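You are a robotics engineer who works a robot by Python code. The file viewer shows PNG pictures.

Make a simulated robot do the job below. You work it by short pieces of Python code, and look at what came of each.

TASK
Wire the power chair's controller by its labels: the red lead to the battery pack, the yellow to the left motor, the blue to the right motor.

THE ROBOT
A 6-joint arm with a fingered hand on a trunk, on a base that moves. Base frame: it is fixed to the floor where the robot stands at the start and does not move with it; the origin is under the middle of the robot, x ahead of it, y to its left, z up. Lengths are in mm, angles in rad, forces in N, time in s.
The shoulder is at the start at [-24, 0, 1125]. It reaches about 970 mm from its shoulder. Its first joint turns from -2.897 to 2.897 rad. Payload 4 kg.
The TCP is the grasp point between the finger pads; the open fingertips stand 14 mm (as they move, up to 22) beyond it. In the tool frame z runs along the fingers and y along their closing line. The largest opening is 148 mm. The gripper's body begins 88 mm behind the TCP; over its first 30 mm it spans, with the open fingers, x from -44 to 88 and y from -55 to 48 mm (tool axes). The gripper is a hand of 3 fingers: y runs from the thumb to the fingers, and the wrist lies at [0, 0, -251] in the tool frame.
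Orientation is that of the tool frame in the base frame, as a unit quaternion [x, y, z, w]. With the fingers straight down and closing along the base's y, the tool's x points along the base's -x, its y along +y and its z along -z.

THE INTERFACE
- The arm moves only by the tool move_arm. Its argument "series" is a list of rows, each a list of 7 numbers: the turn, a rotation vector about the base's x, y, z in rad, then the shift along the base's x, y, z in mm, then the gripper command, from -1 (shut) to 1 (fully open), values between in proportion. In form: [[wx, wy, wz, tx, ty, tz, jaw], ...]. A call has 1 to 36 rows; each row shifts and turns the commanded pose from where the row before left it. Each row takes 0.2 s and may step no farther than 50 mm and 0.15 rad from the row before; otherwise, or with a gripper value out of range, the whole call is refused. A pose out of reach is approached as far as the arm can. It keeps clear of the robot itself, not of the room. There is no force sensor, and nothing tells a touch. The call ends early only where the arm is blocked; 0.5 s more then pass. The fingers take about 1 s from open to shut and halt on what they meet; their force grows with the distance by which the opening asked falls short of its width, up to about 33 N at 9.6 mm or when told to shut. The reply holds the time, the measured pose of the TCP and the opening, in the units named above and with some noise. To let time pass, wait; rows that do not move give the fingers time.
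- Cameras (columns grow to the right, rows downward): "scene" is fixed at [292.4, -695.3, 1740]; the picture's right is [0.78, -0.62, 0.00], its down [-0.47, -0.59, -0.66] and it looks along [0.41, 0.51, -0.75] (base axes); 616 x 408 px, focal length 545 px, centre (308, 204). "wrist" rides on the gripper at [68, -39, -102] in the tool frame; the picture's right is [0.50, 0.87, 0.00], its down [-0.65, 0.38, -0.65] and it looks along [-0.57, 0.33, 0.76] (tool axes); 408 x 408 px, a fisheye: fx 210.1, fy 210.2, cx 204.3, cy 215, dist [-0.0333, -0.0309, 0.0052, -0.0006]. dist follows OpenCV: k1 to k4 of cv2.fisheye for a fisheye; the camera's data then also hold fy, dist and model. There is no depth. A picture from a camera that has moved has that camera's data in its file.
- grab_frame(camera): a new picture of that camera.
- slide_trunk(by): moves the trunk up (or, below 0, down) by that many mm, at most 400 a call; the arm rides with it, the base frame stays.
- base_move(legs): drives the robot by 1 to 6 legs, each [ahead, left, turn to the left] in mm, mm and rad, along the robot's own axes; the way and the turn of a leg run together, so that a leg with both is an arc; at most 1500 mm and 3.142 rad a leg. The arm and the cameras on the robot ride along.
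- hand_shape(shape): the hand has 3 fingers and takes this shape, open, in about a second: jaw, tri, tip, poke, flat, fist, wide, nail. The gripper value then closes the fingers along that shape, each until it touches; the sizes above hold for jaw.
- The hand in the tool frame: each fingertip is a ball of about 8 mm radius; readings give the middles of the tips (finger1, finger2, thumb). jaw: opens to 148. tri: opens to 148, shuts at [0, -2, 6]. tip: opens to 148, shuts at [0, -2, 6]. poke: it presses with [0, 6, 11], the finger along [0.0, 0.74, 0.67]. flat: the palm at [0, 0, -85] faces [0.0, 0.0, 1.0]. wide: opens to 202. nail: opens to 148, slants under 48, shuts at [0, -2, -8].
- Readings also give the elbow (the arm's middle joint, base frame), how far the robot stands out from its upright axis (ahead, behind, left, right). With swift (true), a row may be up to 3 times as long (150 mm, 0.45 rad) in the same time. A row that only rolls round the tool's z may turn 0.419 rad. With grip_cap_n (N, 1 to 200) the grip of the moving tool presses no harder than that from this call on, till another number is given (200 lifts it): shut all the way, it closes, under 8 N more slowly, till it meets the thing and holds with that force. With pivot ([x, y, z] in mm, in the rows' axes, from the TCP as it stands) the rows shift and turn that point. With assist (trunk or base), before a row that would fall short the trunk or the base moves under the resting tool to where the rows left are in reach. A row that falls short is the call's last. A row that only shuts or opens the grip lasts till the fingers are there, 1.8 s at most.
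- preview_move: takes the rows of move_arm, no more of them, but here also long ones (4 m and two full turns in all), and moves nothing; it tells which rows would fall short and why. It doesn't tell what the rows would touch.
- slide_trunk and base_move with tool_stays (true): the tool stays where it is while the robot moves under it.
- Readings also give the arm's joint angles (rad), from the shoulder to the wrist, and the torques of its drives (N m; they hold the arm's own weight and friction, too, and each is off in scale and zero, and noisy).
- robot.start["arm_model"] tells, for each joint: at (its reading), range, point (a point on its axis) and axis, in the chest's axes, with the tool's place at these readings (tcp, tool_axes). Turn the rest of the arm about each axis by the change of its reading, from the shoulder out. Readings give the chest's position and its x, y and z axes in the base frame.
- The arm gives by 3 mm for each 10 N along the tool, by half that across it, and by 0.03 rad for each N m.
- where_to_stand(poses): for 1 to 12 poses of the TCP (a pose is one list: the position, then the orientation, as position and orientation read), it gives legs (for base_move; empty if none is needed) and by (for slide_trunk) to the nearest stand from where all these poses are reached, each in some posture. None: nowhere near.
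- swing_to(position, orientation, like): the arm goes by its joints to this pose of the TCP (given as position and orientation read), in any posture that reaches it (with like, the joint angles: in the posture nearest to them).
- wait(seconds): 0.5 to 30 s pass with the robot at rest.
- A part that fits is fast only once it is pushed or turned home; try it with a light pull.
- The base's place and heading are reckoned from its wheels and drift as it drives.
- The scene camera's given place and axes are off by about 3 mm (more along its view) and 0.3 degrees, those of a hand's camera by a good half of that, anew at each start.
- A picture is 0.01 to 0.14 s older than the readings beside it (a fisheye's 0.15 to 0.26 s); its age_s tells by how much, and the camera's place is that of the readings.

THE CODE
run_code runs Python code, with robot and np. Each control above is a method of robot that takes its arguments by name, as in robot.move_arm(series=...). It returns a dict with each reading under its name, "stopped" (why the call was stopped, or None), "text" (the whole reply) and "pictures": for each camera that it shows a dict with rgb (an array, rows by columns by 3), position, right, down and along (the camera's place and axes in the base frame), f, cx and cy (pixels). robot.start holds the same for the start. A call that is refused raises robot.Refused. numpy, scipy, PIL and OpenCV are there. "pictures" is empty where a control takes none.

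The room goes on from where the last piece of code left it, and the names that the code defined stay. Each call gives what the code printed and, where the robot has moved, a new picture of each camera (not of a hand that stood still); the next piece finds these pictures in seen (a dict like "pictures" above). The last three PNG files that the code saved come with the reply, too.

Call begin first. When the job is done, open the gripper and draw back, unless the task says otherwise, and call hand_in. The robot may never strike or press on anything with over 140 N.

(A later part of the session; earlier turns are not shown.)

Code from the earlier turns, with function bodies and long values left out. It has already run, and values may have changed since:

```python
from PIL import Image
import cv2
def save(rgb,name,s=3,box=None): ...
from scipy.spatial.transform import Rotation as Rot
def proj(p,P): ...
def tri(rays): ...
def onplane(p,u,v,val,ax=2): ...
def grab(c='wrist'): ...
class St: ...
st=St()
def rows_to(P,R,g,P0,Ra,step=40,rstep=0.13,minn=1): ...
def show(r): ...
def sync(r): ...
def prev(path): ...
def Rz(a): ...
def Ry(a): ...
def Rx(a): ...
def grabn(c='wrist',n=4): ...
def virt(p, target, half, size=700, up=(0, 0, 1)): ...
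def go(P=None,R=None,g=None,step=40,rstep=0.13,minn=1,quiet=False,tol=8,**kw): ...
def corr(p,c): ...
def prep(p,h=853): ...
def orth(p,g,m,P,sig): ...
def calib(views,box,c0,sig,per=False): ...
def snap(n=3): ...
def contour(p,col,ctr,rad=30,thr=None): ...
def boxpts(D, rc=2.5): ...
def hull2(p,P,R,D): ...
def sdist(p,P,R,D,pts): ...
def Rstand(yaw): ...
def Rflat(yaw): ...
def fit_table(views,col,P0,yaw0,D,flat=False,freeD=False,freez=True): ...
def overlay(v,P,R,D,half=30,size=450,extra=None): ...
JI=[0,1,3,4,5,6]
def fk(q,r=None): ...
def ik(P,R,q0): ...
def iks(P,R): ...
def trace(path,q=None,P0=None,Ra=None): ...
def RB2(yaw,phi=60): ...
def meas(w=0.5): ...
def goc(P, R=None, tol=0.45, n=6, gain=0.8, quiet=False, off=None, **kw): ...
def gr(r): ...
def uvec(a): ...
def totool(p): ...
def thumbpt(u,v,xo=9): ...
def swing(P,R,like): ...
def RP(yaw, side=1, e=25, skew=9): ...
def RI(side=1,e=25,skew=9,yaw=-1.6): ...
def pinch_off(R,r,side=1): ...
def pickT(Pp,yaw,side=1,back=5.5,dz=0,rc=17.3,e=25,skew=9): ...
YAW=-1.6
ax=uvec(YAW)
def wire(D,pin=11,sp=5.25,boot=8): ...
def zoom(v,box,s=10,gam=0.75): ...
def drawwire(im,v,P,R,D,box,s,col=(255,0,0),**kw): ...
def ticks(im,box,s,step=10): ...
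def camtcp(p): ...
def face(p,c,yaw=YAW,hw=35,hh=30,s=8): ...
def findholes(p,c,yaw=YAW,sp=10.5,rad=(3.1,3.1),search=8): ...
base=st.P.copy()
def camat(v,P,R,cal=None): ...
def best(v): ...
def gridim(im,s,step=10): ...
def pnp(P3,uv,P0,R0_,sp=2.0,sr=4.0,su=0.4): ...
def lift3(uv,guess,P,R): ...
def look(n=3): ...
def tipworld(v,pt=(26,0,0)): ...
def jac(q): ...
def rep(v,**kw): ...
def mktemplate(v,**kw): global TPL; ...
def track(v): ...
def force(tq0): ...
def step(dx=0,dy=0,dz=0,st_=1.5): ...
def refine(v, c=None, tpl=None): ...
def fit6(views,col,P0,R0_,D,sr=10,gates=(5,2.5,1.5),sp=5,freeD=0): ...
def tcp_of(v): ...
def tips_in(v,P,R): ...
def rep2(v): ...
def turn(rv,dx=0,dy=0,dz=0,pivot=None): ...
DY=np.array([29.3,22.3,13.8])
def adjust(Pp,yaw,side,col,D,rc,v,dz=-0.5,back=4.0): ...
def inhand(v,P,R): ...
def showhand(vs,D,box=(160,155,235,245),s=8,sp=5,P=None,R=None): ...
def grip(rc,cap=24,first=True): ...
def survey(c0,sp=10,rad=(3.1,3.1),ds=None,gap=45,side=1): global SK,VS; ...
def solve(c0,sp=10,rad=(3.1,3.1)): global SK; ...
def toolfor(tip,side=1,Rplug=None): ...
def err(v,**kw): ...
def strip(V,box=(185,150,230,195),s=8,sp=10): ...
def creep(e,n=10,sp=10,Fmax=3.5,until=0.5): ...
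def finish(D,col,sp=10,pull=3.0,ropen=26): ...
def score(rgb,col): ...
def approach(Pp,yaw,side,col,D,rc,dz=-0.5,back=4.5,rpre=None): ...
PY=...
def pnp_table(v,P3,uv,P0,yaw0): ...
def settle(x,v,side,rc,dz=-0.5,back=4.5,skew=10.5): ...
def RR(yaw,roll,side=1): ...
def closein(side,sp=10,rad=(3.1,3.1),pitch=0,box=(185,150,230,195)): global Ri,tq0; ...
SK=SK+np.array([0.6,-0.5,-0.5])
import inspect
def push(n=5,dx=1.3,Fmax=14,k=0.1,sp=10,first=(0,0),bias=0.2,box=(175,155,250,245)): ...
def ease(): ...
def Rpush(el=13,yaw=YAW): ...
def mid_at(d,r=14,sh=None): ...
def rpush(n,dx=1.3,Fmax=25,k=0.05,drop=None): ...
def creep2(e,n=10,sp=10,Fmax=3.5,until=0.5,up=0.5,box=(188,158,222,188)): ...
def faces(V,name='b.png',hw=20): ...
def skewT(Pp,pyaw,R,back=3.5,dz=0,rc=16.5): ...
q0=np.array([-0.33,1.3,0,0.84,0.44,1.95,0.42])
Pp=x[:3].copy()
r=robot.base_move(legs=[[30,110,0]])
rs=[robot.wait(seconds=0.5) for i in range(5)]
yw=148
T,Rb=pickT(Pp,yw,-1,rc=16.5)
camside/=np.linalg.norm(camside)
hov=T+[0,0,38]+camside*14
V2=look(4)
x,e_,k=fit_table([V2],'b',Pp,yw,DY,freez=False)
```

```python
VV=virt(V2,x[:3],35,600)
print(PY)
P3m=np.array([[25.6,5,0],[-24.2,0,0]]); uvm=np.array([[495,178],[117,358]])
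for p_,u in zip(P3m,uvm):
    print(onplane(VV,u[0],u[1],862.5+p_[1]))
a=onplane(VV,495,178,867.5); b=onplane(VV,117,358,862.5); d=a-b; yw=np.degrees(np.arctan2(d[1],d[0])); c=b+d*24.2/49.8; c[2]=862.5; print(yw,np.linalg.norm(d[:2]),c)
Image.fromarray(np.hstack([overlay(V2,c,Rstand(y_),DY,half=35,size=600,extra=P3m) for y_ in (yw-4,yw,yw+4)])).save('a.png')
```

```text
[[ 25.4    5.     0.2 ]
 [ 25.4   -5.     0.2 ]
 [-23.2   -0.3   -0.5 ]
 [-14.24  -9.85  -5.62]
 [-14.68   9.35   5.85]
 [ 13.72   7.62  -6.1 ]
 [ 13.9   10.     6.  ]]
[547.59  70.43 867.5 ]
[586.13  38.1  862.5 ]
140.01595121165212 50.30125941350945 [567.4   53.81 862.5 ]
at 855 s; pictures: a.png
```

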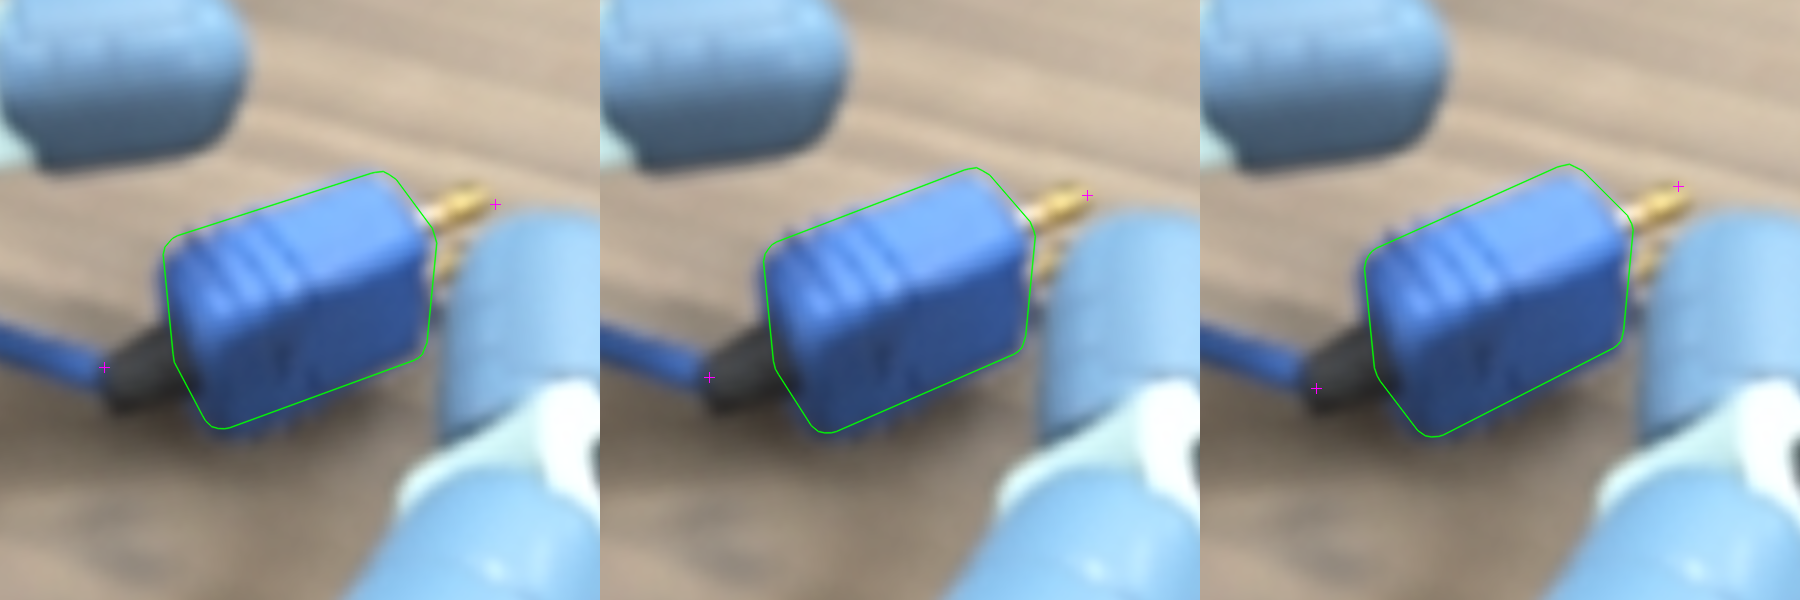

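```python
Pp=np.array([568,53.4,862.5]); yw=141
T,Rb=pickT(Pp,yw,-1,back=4.5,dz=-0.5,rc=16.5)
go(T+[0,0,30],Rb,g=gr(22),step=10,quiet=True); robot.wait(seconds=0.7)
go(T+[0,0,14],step=5,quiet=True); go(T+[0,0,3],step=3,quiet=True); Vg=look(5)
print(tips_in(Vg,Pp,Rstand(yw)).round(1).tolist(),st.r['joint torques'])
PB=PY*[1,1,-1]; print(proj(Vg,Rstand(yw).apply(PB)+Pp))
box=(180,155,250,240)
Image.fromarray(np.hstack([ticks(drawwire(zoom(Vg,box,12),Vg,Pp,Rstand(yw),DY,box,12,sp=5),box,12),ticks(zoom(Vg,box,12),box,12)])).save('a.png')
```

```text
[[-2.7, 0.3, 18.4], [-9.5, -0.3, -18.8], [7.5, 30.0, -2.7]] [-1.99, -26.23, 0.0, -4.55, 0.33, 1.02, 0.0]
[[200.36 168.08]
 [210.91 170.88]
 [228.67 226.68]
 [239.32 211.51]
 [207.02 219.24]
 [207.09 173.69]
 [194.49 184.  ]]
at 860 s; pictures: scene, wrist, a.png
```

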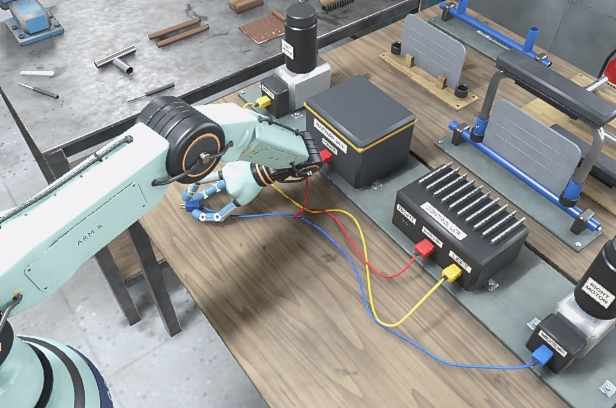

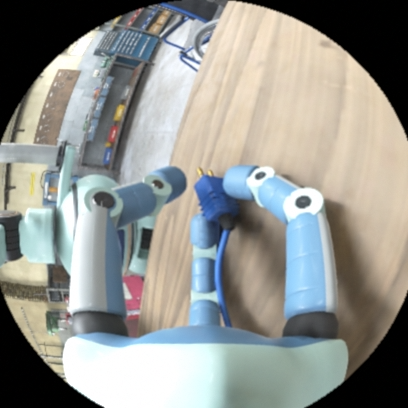

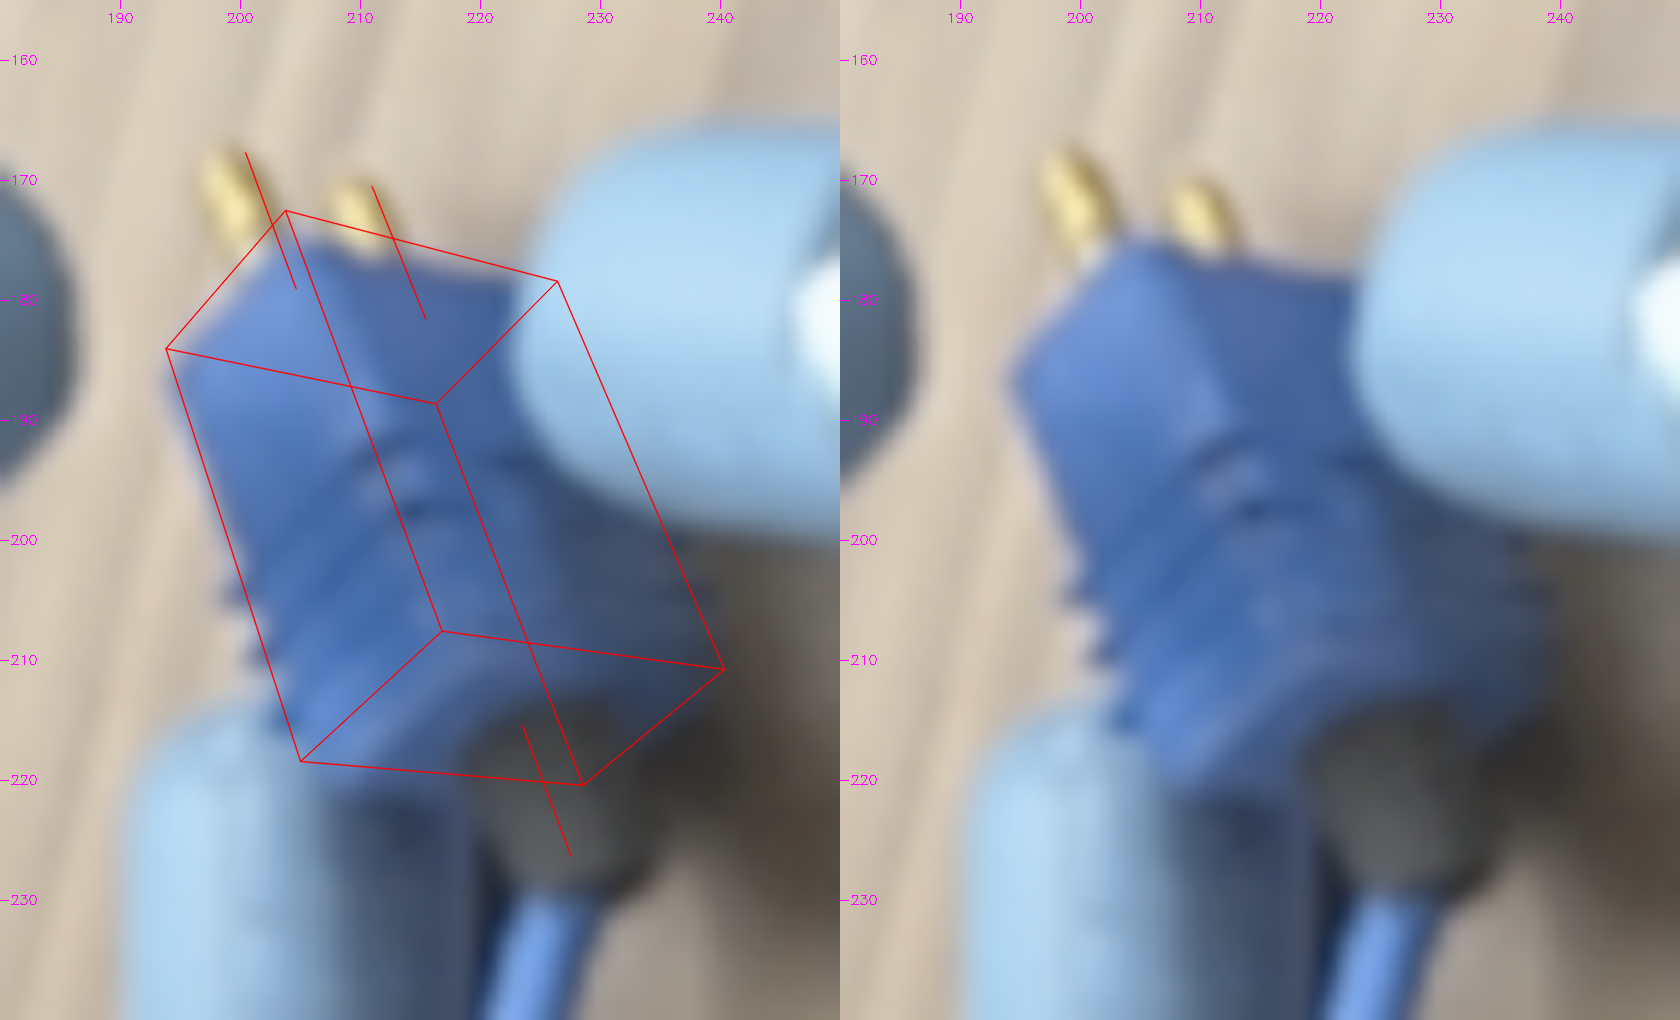

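```python
uvt=np.array([(198.8,167.2),(209.3,170),(227,229),(239.3,211.5),(207.3,221),(205.5,174.7),(193.8,186.3)])
x=pnp_table(Vg,PB,uvt,Pp,yw)
Vg1=Vg
Vg=settle(x,Vg,-1,16.5,dz=-0.5,skew=10.5)
Ppt,Rpt=inhand(Vg,x[:3],Rstand(x[3])); Ppt0,Rpt0=Ppt.copy(),Rpt; print(Ppt)
A=grip(16.5)
showhand([Vg,A],DY,box=(175,155,255,245),s=8,sp=5)
```

```text
table pnp [567.32  52.5  141.54] [ 0.5  2.1  0.6  2.1  0.8 -1.6 -1.   0.8 -1.1 -0.8  0.5  0.2 -0.2 -1.1]
tips in plug frame [[ -1.    -1.98  18.45]
 [ -7.75  -2.43 -18.03]
 [  8.7   26.88  -2.47]] [-1.77, -25.02, -0.09, -3.94, -0.02, 0.78, 0.02]
[0.64 6.07 9.3 ]
[[13.5, 4.9, 4.1], [-12.6, 4.7, 3.8], [0.6, -10.8, 3.0]] 17.8
at 865 s; pictures: scene, wrist, a.png
```

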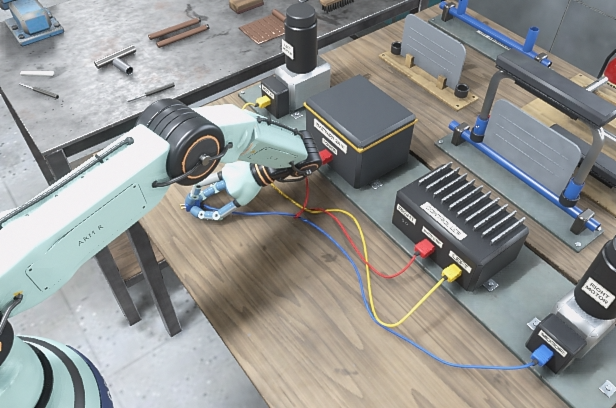

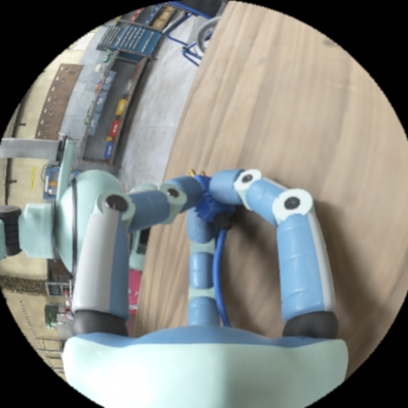

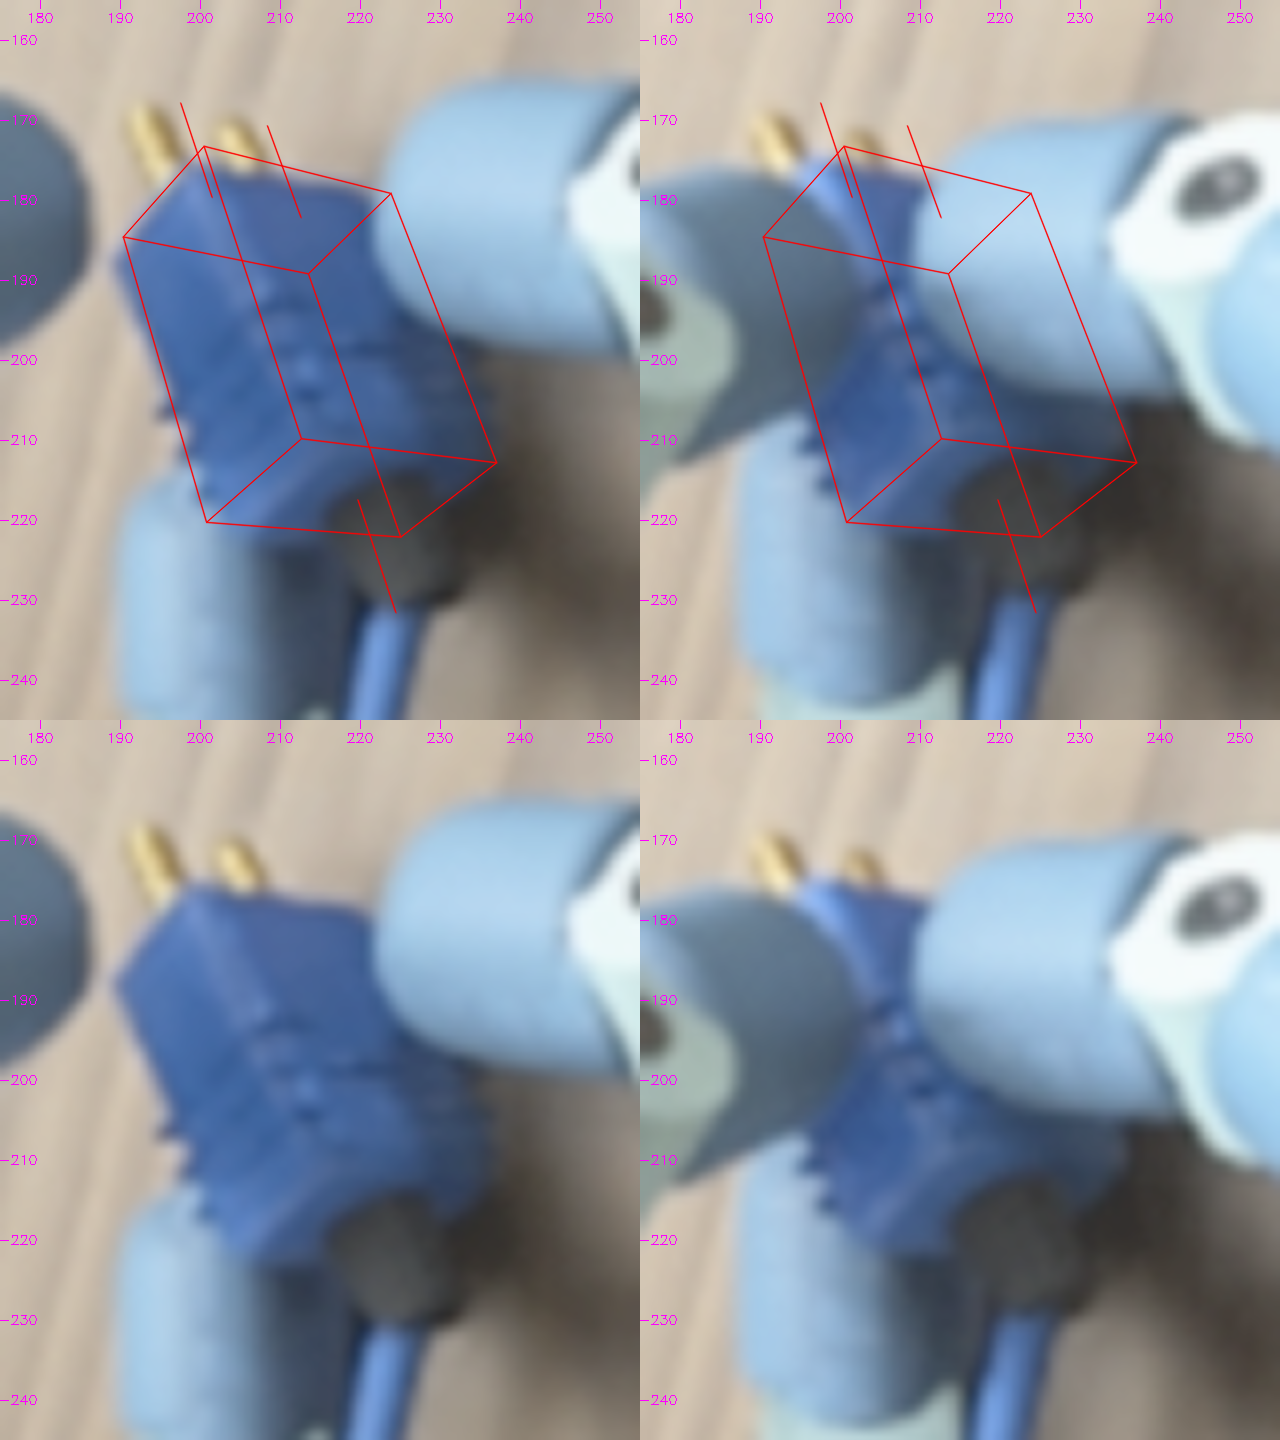

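```python
Ppt0,Rpt0=inhand(Vg1,x[:3],Rstand(x[3]))
go(st.P+[0,0,8],step=3,quiet=True); go(st.P+[6,-8,35],step=8,quiet=True); A=look(5); print(st.r['width'],A['tips'].tolist())
box=(180,155,250,240)
Image.fromarray(np.hstack([ticks(zoom(q_,box,12),box,12) for q_ in (Vg1,A)])).save('a.png')
path=[([570,25,922],RP(148,-1,e=32)),([562,-30,930],RP(170,-1,e=42)),([560,-105,935],RP(198,-1,e=44)),([595,-180,945],RP(232,-1,e=35)),([660,-238,952],RR(275,0,-1)),([725,-255,958],RR(315,20,-1)),([765,-262,953],RR(345,60,-1)),([785,-262,942],RR(358.4,90,-1))]
trace(path)
```

```text
17.5 [[13.5, 4.9, 4.1], [-12.6, 4.7, 3.8], [0.6, -10.8, 3.0]]
[570.  25. 922.] [-0.19  1.08  1.16  0.49  1.71  0.43] maxstep 0.01 
[562. -30. 930.] [-0.24  0.97  1.26  0.17  1.64  0.2 ] maxstep 0.03 
[ 560. -105.  935.] [-0.27  0.9   1.39 -0.16  1.56 -0.12] maxstep 0.03 
[ 595. -180.  945.] [-0.32  0.9   1.47 -0.61  1.52 -0.43] maxstep 0.04 
[ 660. -238.  952.] [-0.34  0.81  1.82 -1.32  1.24 -0.44] maxstep 0.07 
[ 725. -255.  958.] [-0.2   0.71  2.03 -1.98  0.98 -0.71] maxstep 0.06 
[ 765. -262.  953.] [-0.11  0.79  2.03 -2.38  1.06 -1.31] maxstep 0.05 
[ 785. -262.  942.] [-0.07  0.94  1.98 -2.58  1.32 -1.71] maxstep 0.04
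at 867 s; pictures: scene, wrist, a.png
```

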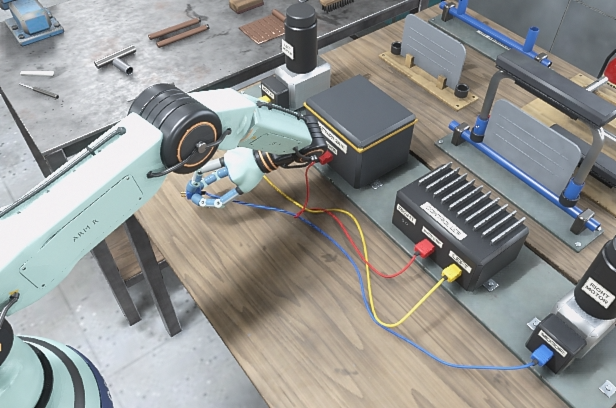

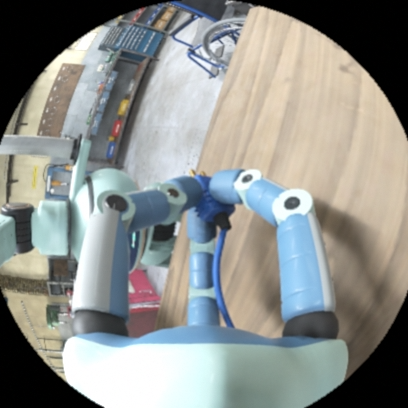

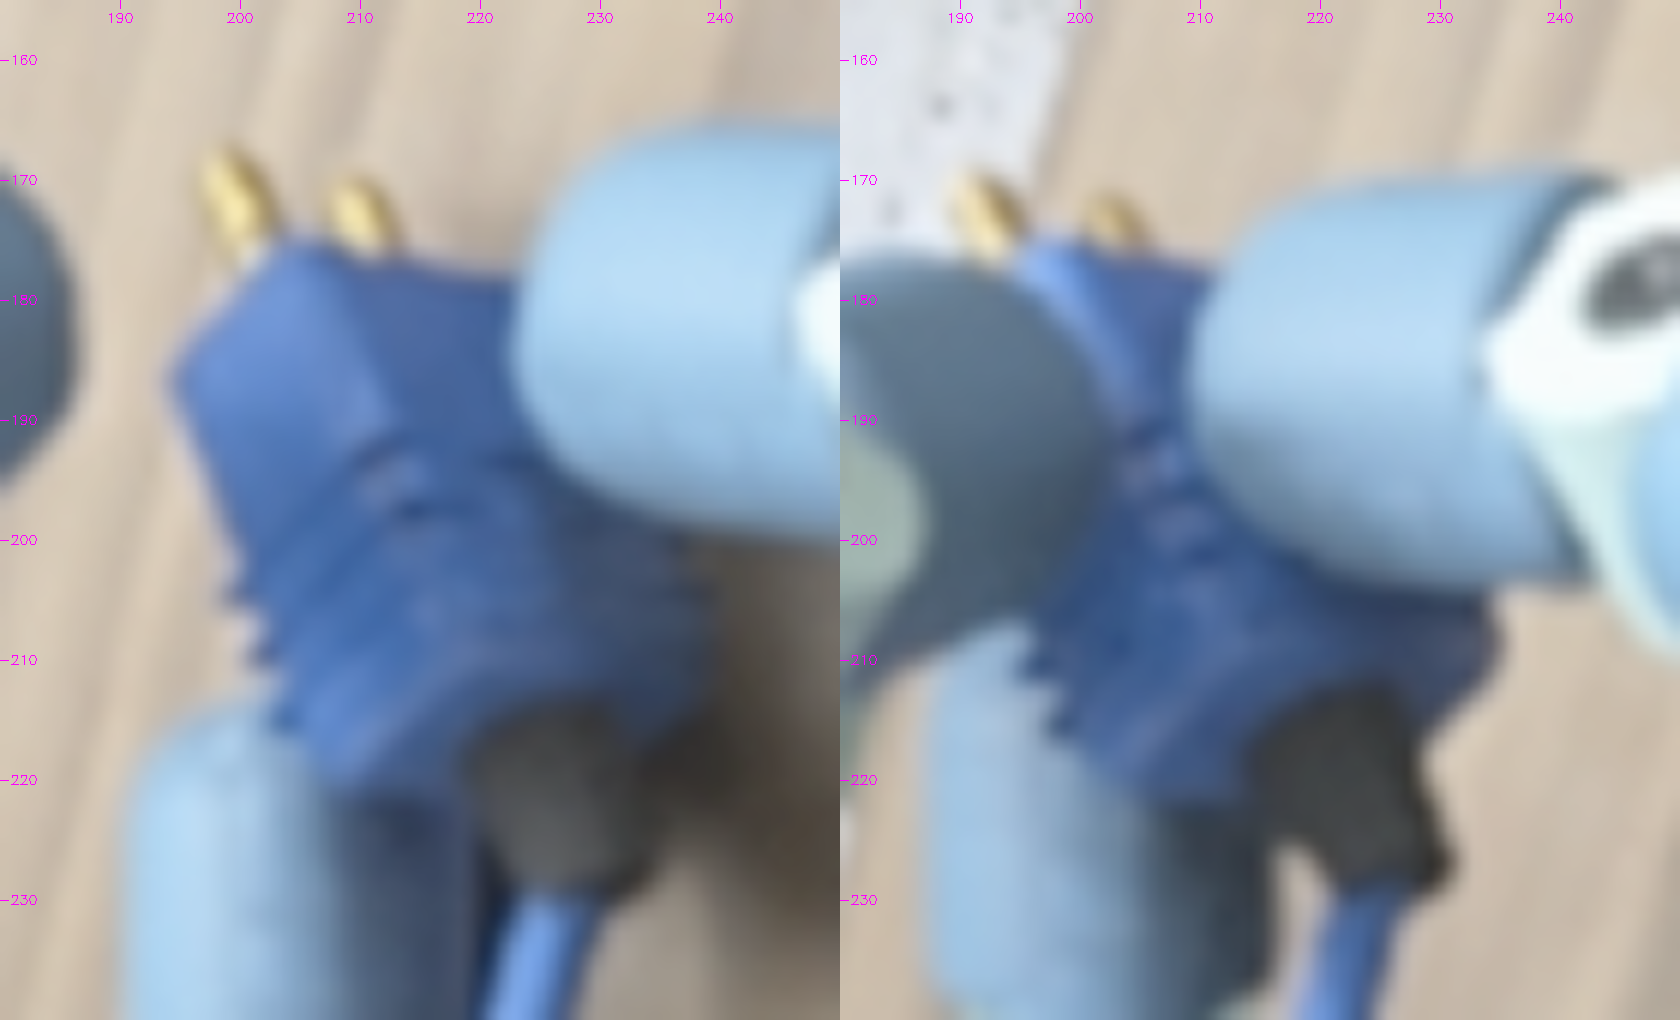

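```python
GB=np.array([(25.6,5,0),(25.6,-5,0),(-23.2,0,0),(-14.24,-9.85,5.62),(-14.68,9.35,-5.85),(13.72,7.62,6.1),(-7.5,11.5,-7.3),(-11,11.5,-7.3),(-15,0,4.3)])
uv0=np.array([(198.8,167.2),(209.3,170),(227,229),(239.3,211.5),(207.3,221),(205.5,174.7),(201.3,209.8),(203.2,215),(228,213)])
uv1=np.array([(190.8,169.2),(202,171),(224.5,228.3),(235.3,209.3),(203,221),(198,174.7),(195.2,210.8),(197.5,215.6),(223.5,211.8)])
P3=lift3(uv0,GB,Ppt0,Rpt0); print(P3)
Ppt,Rpt=pnp(P3,uv1,Ppt0,Rpt0,sp=2,sr=7); TIP=P3[:2].mean(0)-[0.6,0,0]; print(TIP,Ppt)
SKg=np.array([861.5,-275,905.])
for pitch in (0,2,4):
    T,Ri=toolfor(SKg-ax*12,-1,Rz(YAW)*Ry(pitch)); print(pitch,Ri.apply([0,0,1]).round(3),(Ri.apply([0,0,-251])+T).round())
for P,R in path[:3]: go(P,R,step=12,rstep=0.07,quiet=True)
S=grabn('scene',3); save(S['rgb'],'b.png',4,(160,140,460,380)); print(st.r['width'])
```

```text
[[ 26.65   5.63   0.63]
 [ 26.69  -4.36   0.58]
 [-23.85  -0.05  -0.33]
 [-14.03 -10.24   6.33]
 [-15.33   8.77  -5.71]
 [ 13.9    7.91   5.98]
 [ -6.91  10.49  -5.88]
 [-10.81  10.26  -5.97]
 [-15.17  -0.48   4.77]]
pnp dP [ 0.04 -4.6  -3.22] drot in plug axes [-1.1   5.29  0.78] res 0.71
[26.07  0.64  0.6 ] [0.23 3.78 8.55]
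0 [ 0.89 -0.46 -0.06] [ 595. -152.  919.]
2 [ 0.88 -0.46 -0.09] [ 596. -152.  928.]
4 [ 0.88 -0.46 -0.12] [ 597. -152.  937.]
17.5
at 873 s; pictures: scene, wrist, b.png
```

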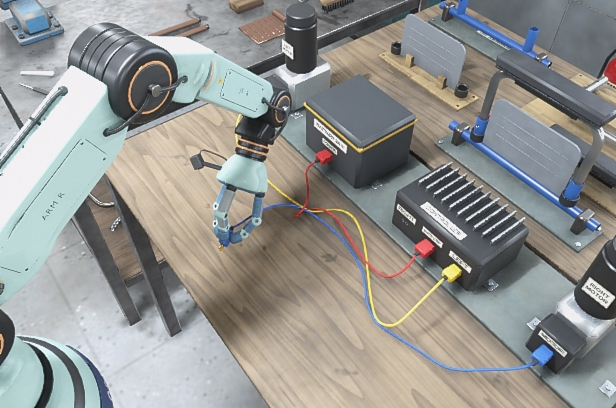

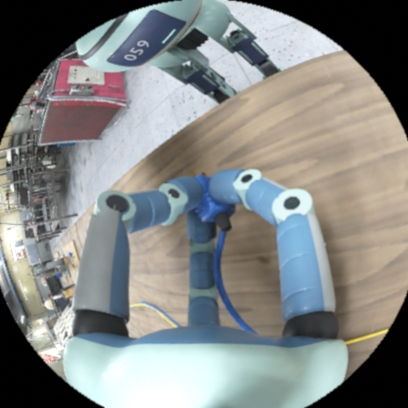

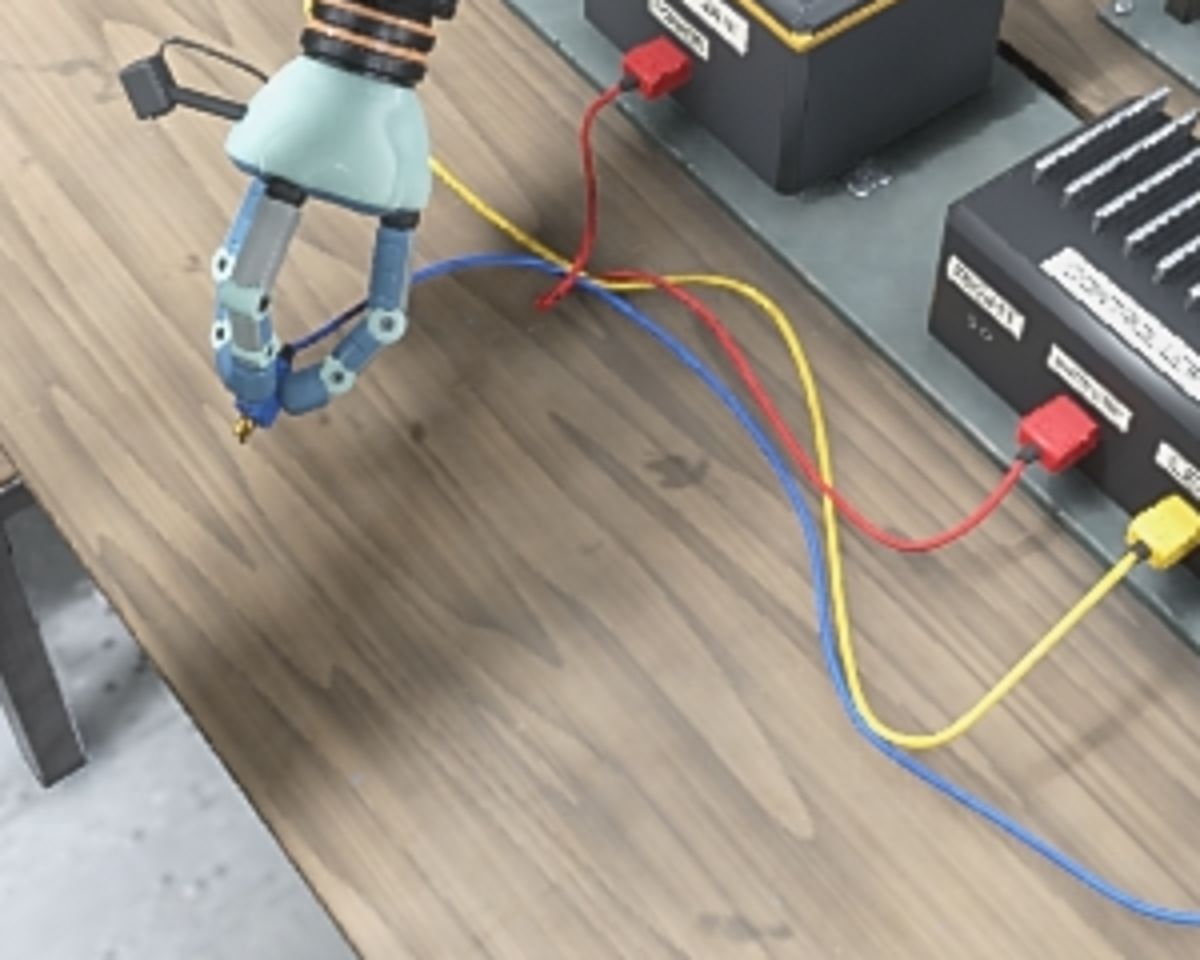

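```python
for P,R in path[3:5]: go(P,R,step=10,rstep=0.07,quiet=True)
S=grabn('scene',3); v=look(3)
go(*path[5],step=8,rstep=0.06,quiet=True)
S2=grabn('scene',3); v=look(3)
Image.fromarray(np.hstack([cv2.resize(s_['rgb'][140:380,200:460],None,fx=3.6,fy=3.6,interpolation=cv2.INTER_CUBIC) for s_ in (S,S2)])).save('b.png'); print(st.r['width'])
Image.fromarray(np.hstack([ticks(zoom(q_,box,8),box,8) for q_ in (A,v)])).save('a.png')
```

```text
16.5
at 882 s; pictures: scene, wrist, b.png, a.png
```

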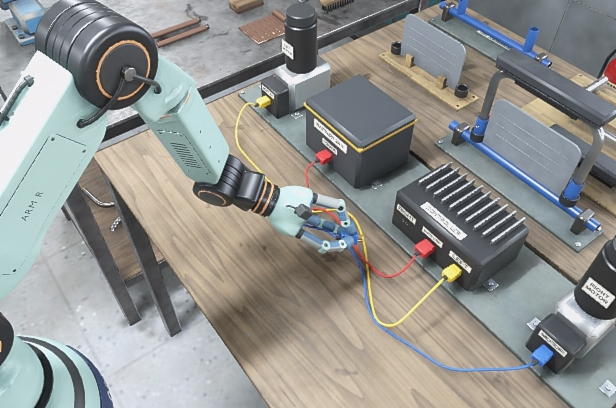

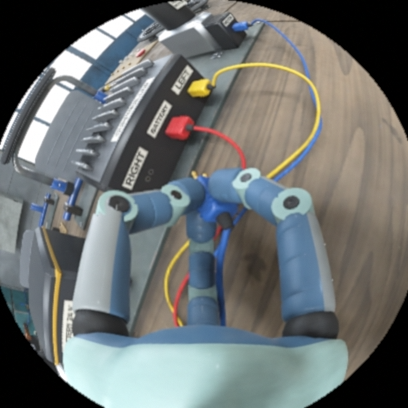

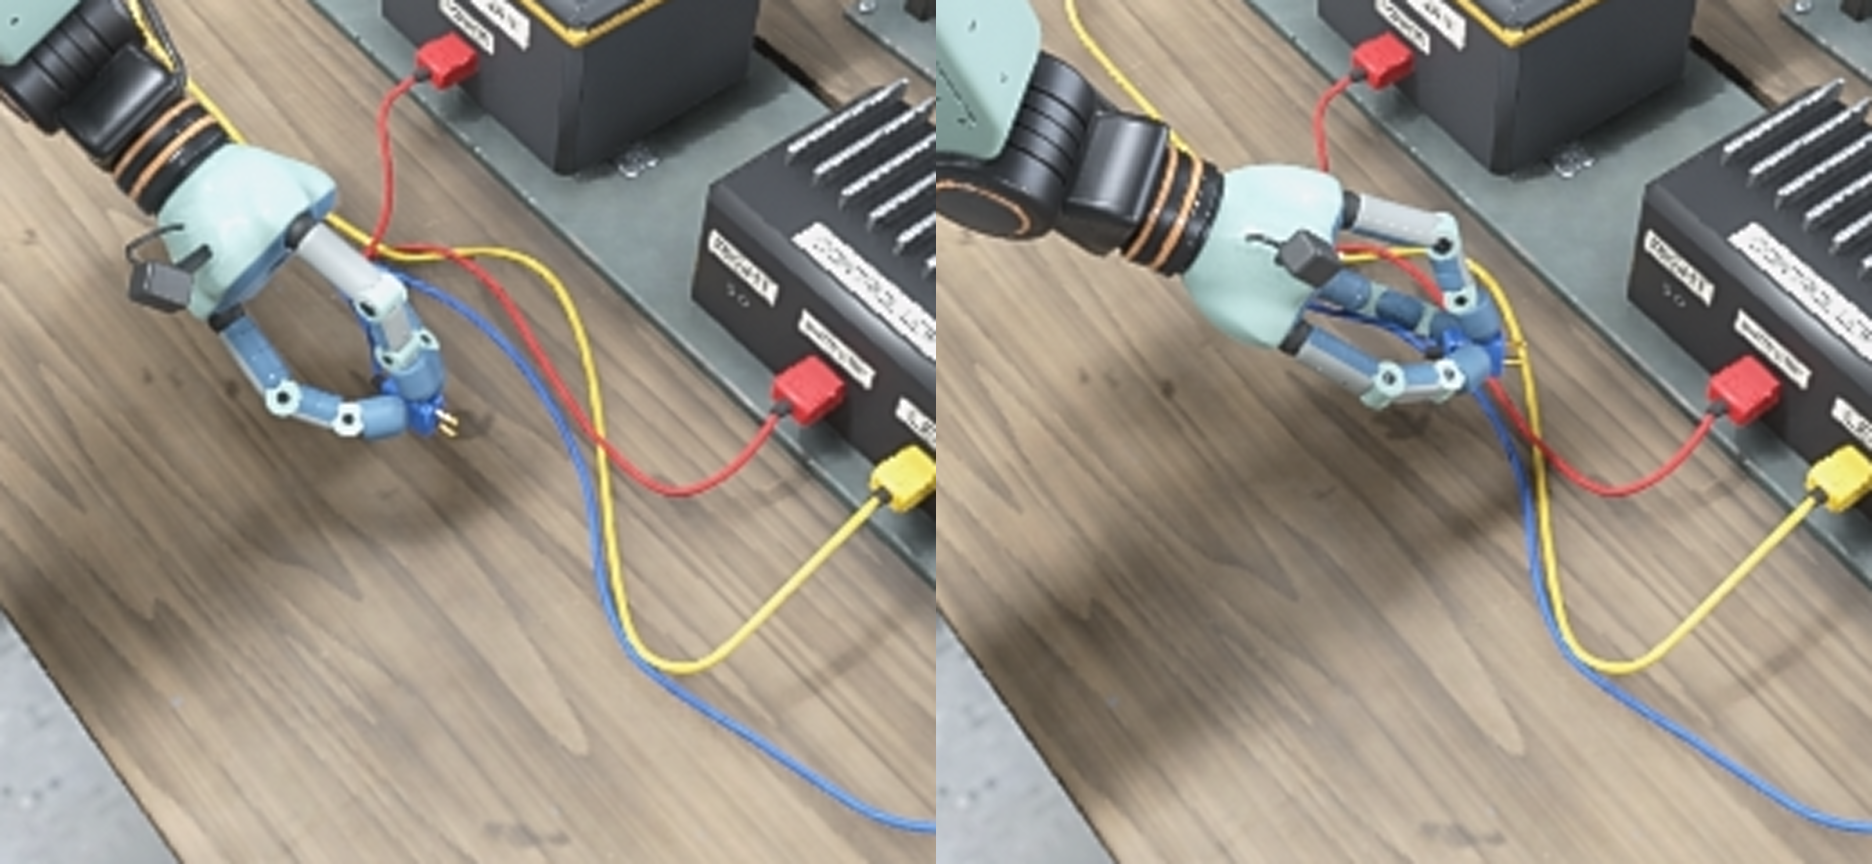

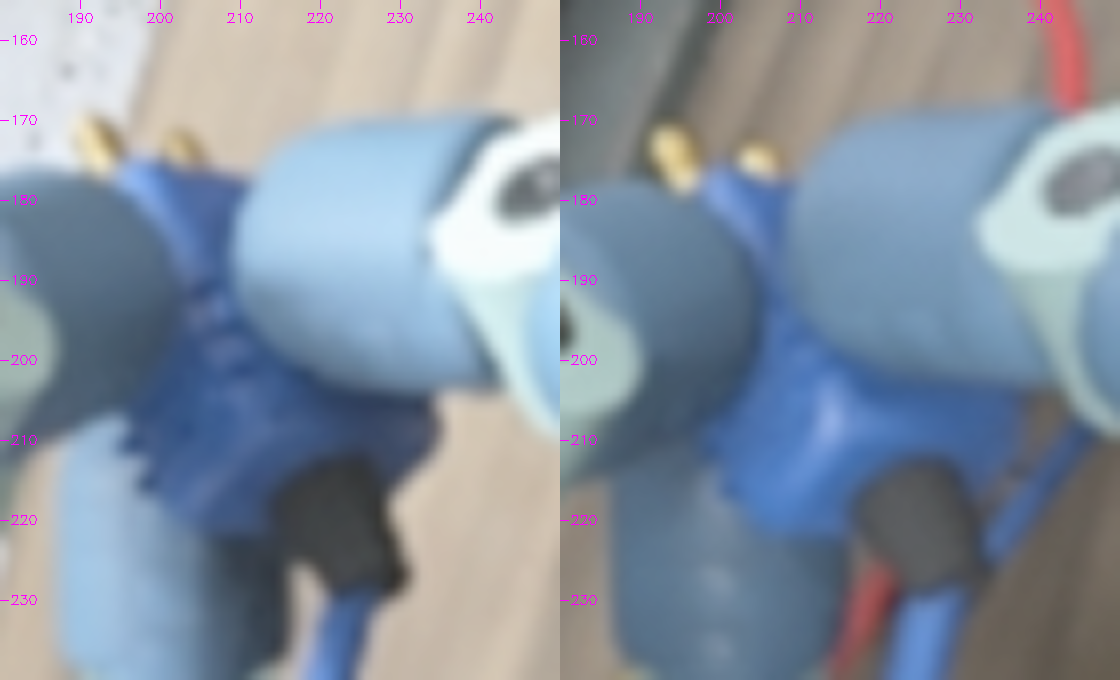

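```python
go(*path[6],step=6,rstep=0.06,quiet=True); S=grabn('scene',3); v0=look(2)
go(*path[7],step=5,rstep=0.06,quiet=True); S2=grabn('scene',3); v=look(4)
Image.fromarray(np.hstack([cv2.resize(s_['rgb'][140:380,230:490],None,fx=3.6,fy=3.6,interpolation=cv2.INTER_CUBIC) for s_ in (S,S2)])).save('b.png'); print(st.r['width'])
Image.fromarray(np.hstack([gridim(face(v,SKg,hw=40,hh=40,s=9),9,10),ticks(zoom(v,(160,140,280,260),6),(160,140,280,260),6)])).save('a.png')
```

```text
16.4
at 889 s; pictures: scene, wrist, b.png, a.png
```

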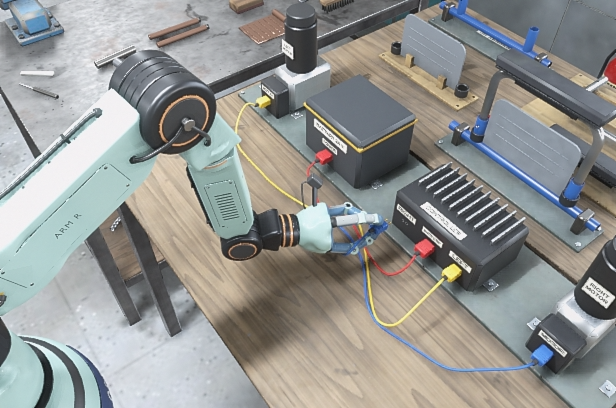

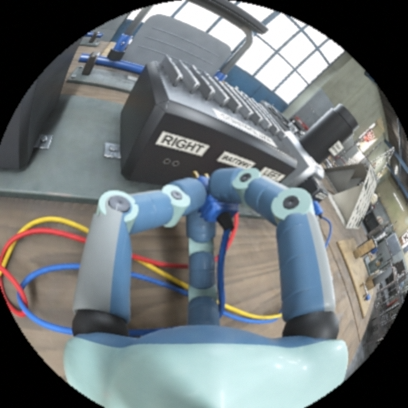

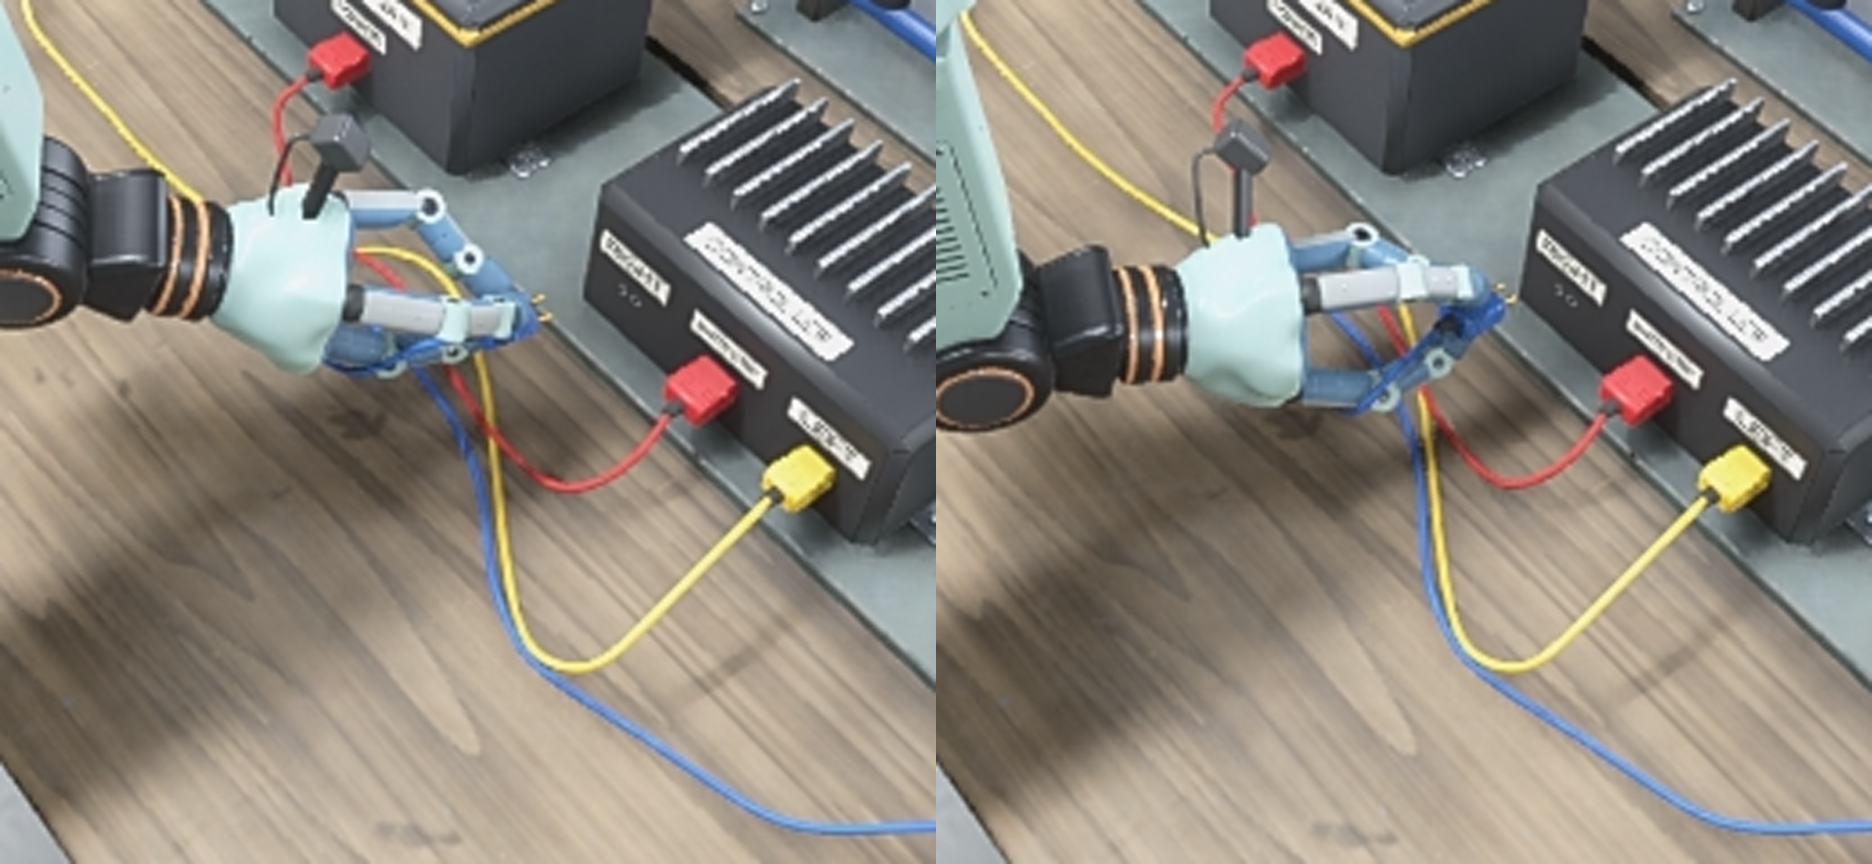

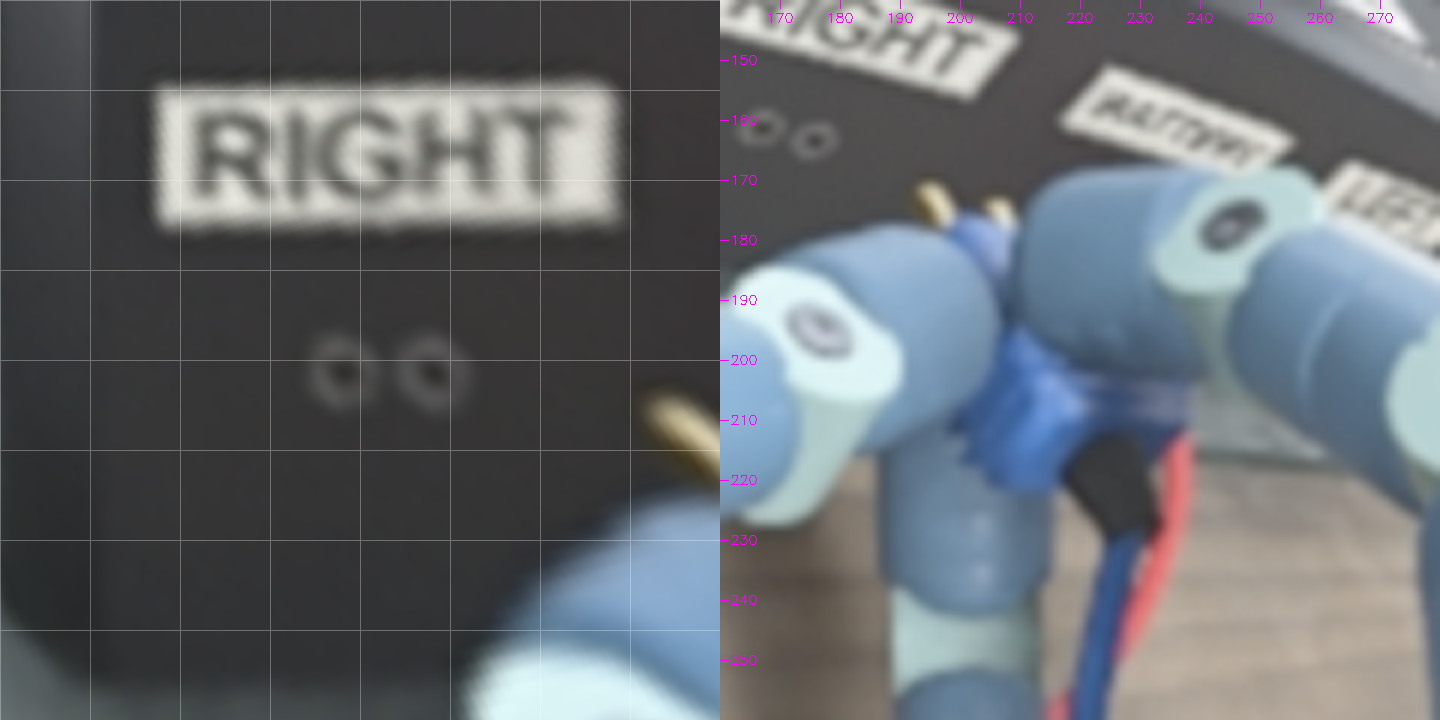

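```python
survey([861.4,-278.2,904],sp=10,rad=(3.1,3.1),side=-1,ds=[(0,0,4),(15,35,-2),(10,-14,-2),(-10,-10,28),(-10,25,32),(18,0,-4)])
print(SK)
A=look(5)
box=(180,155,250,240)
Image.fromarray(np.hstack([ticks(zoom(q,box,12),box,12) for q in (Vg1,A)])).save('b.png')
```

```text
[0.87, 0.84, 0.88, 0.86, 0.8, 0.88]
[0.86, 0.83, 0.87, 0.85, 0.8, 0.87]
[ 859.39 -276.39  905.91] [0.34, 1.0, 0.47, 0.85, 0.68, 0.53]
[ 859.39 -276.39  905.91]
at 899 s; pictures: scene, wrist, b.png
```

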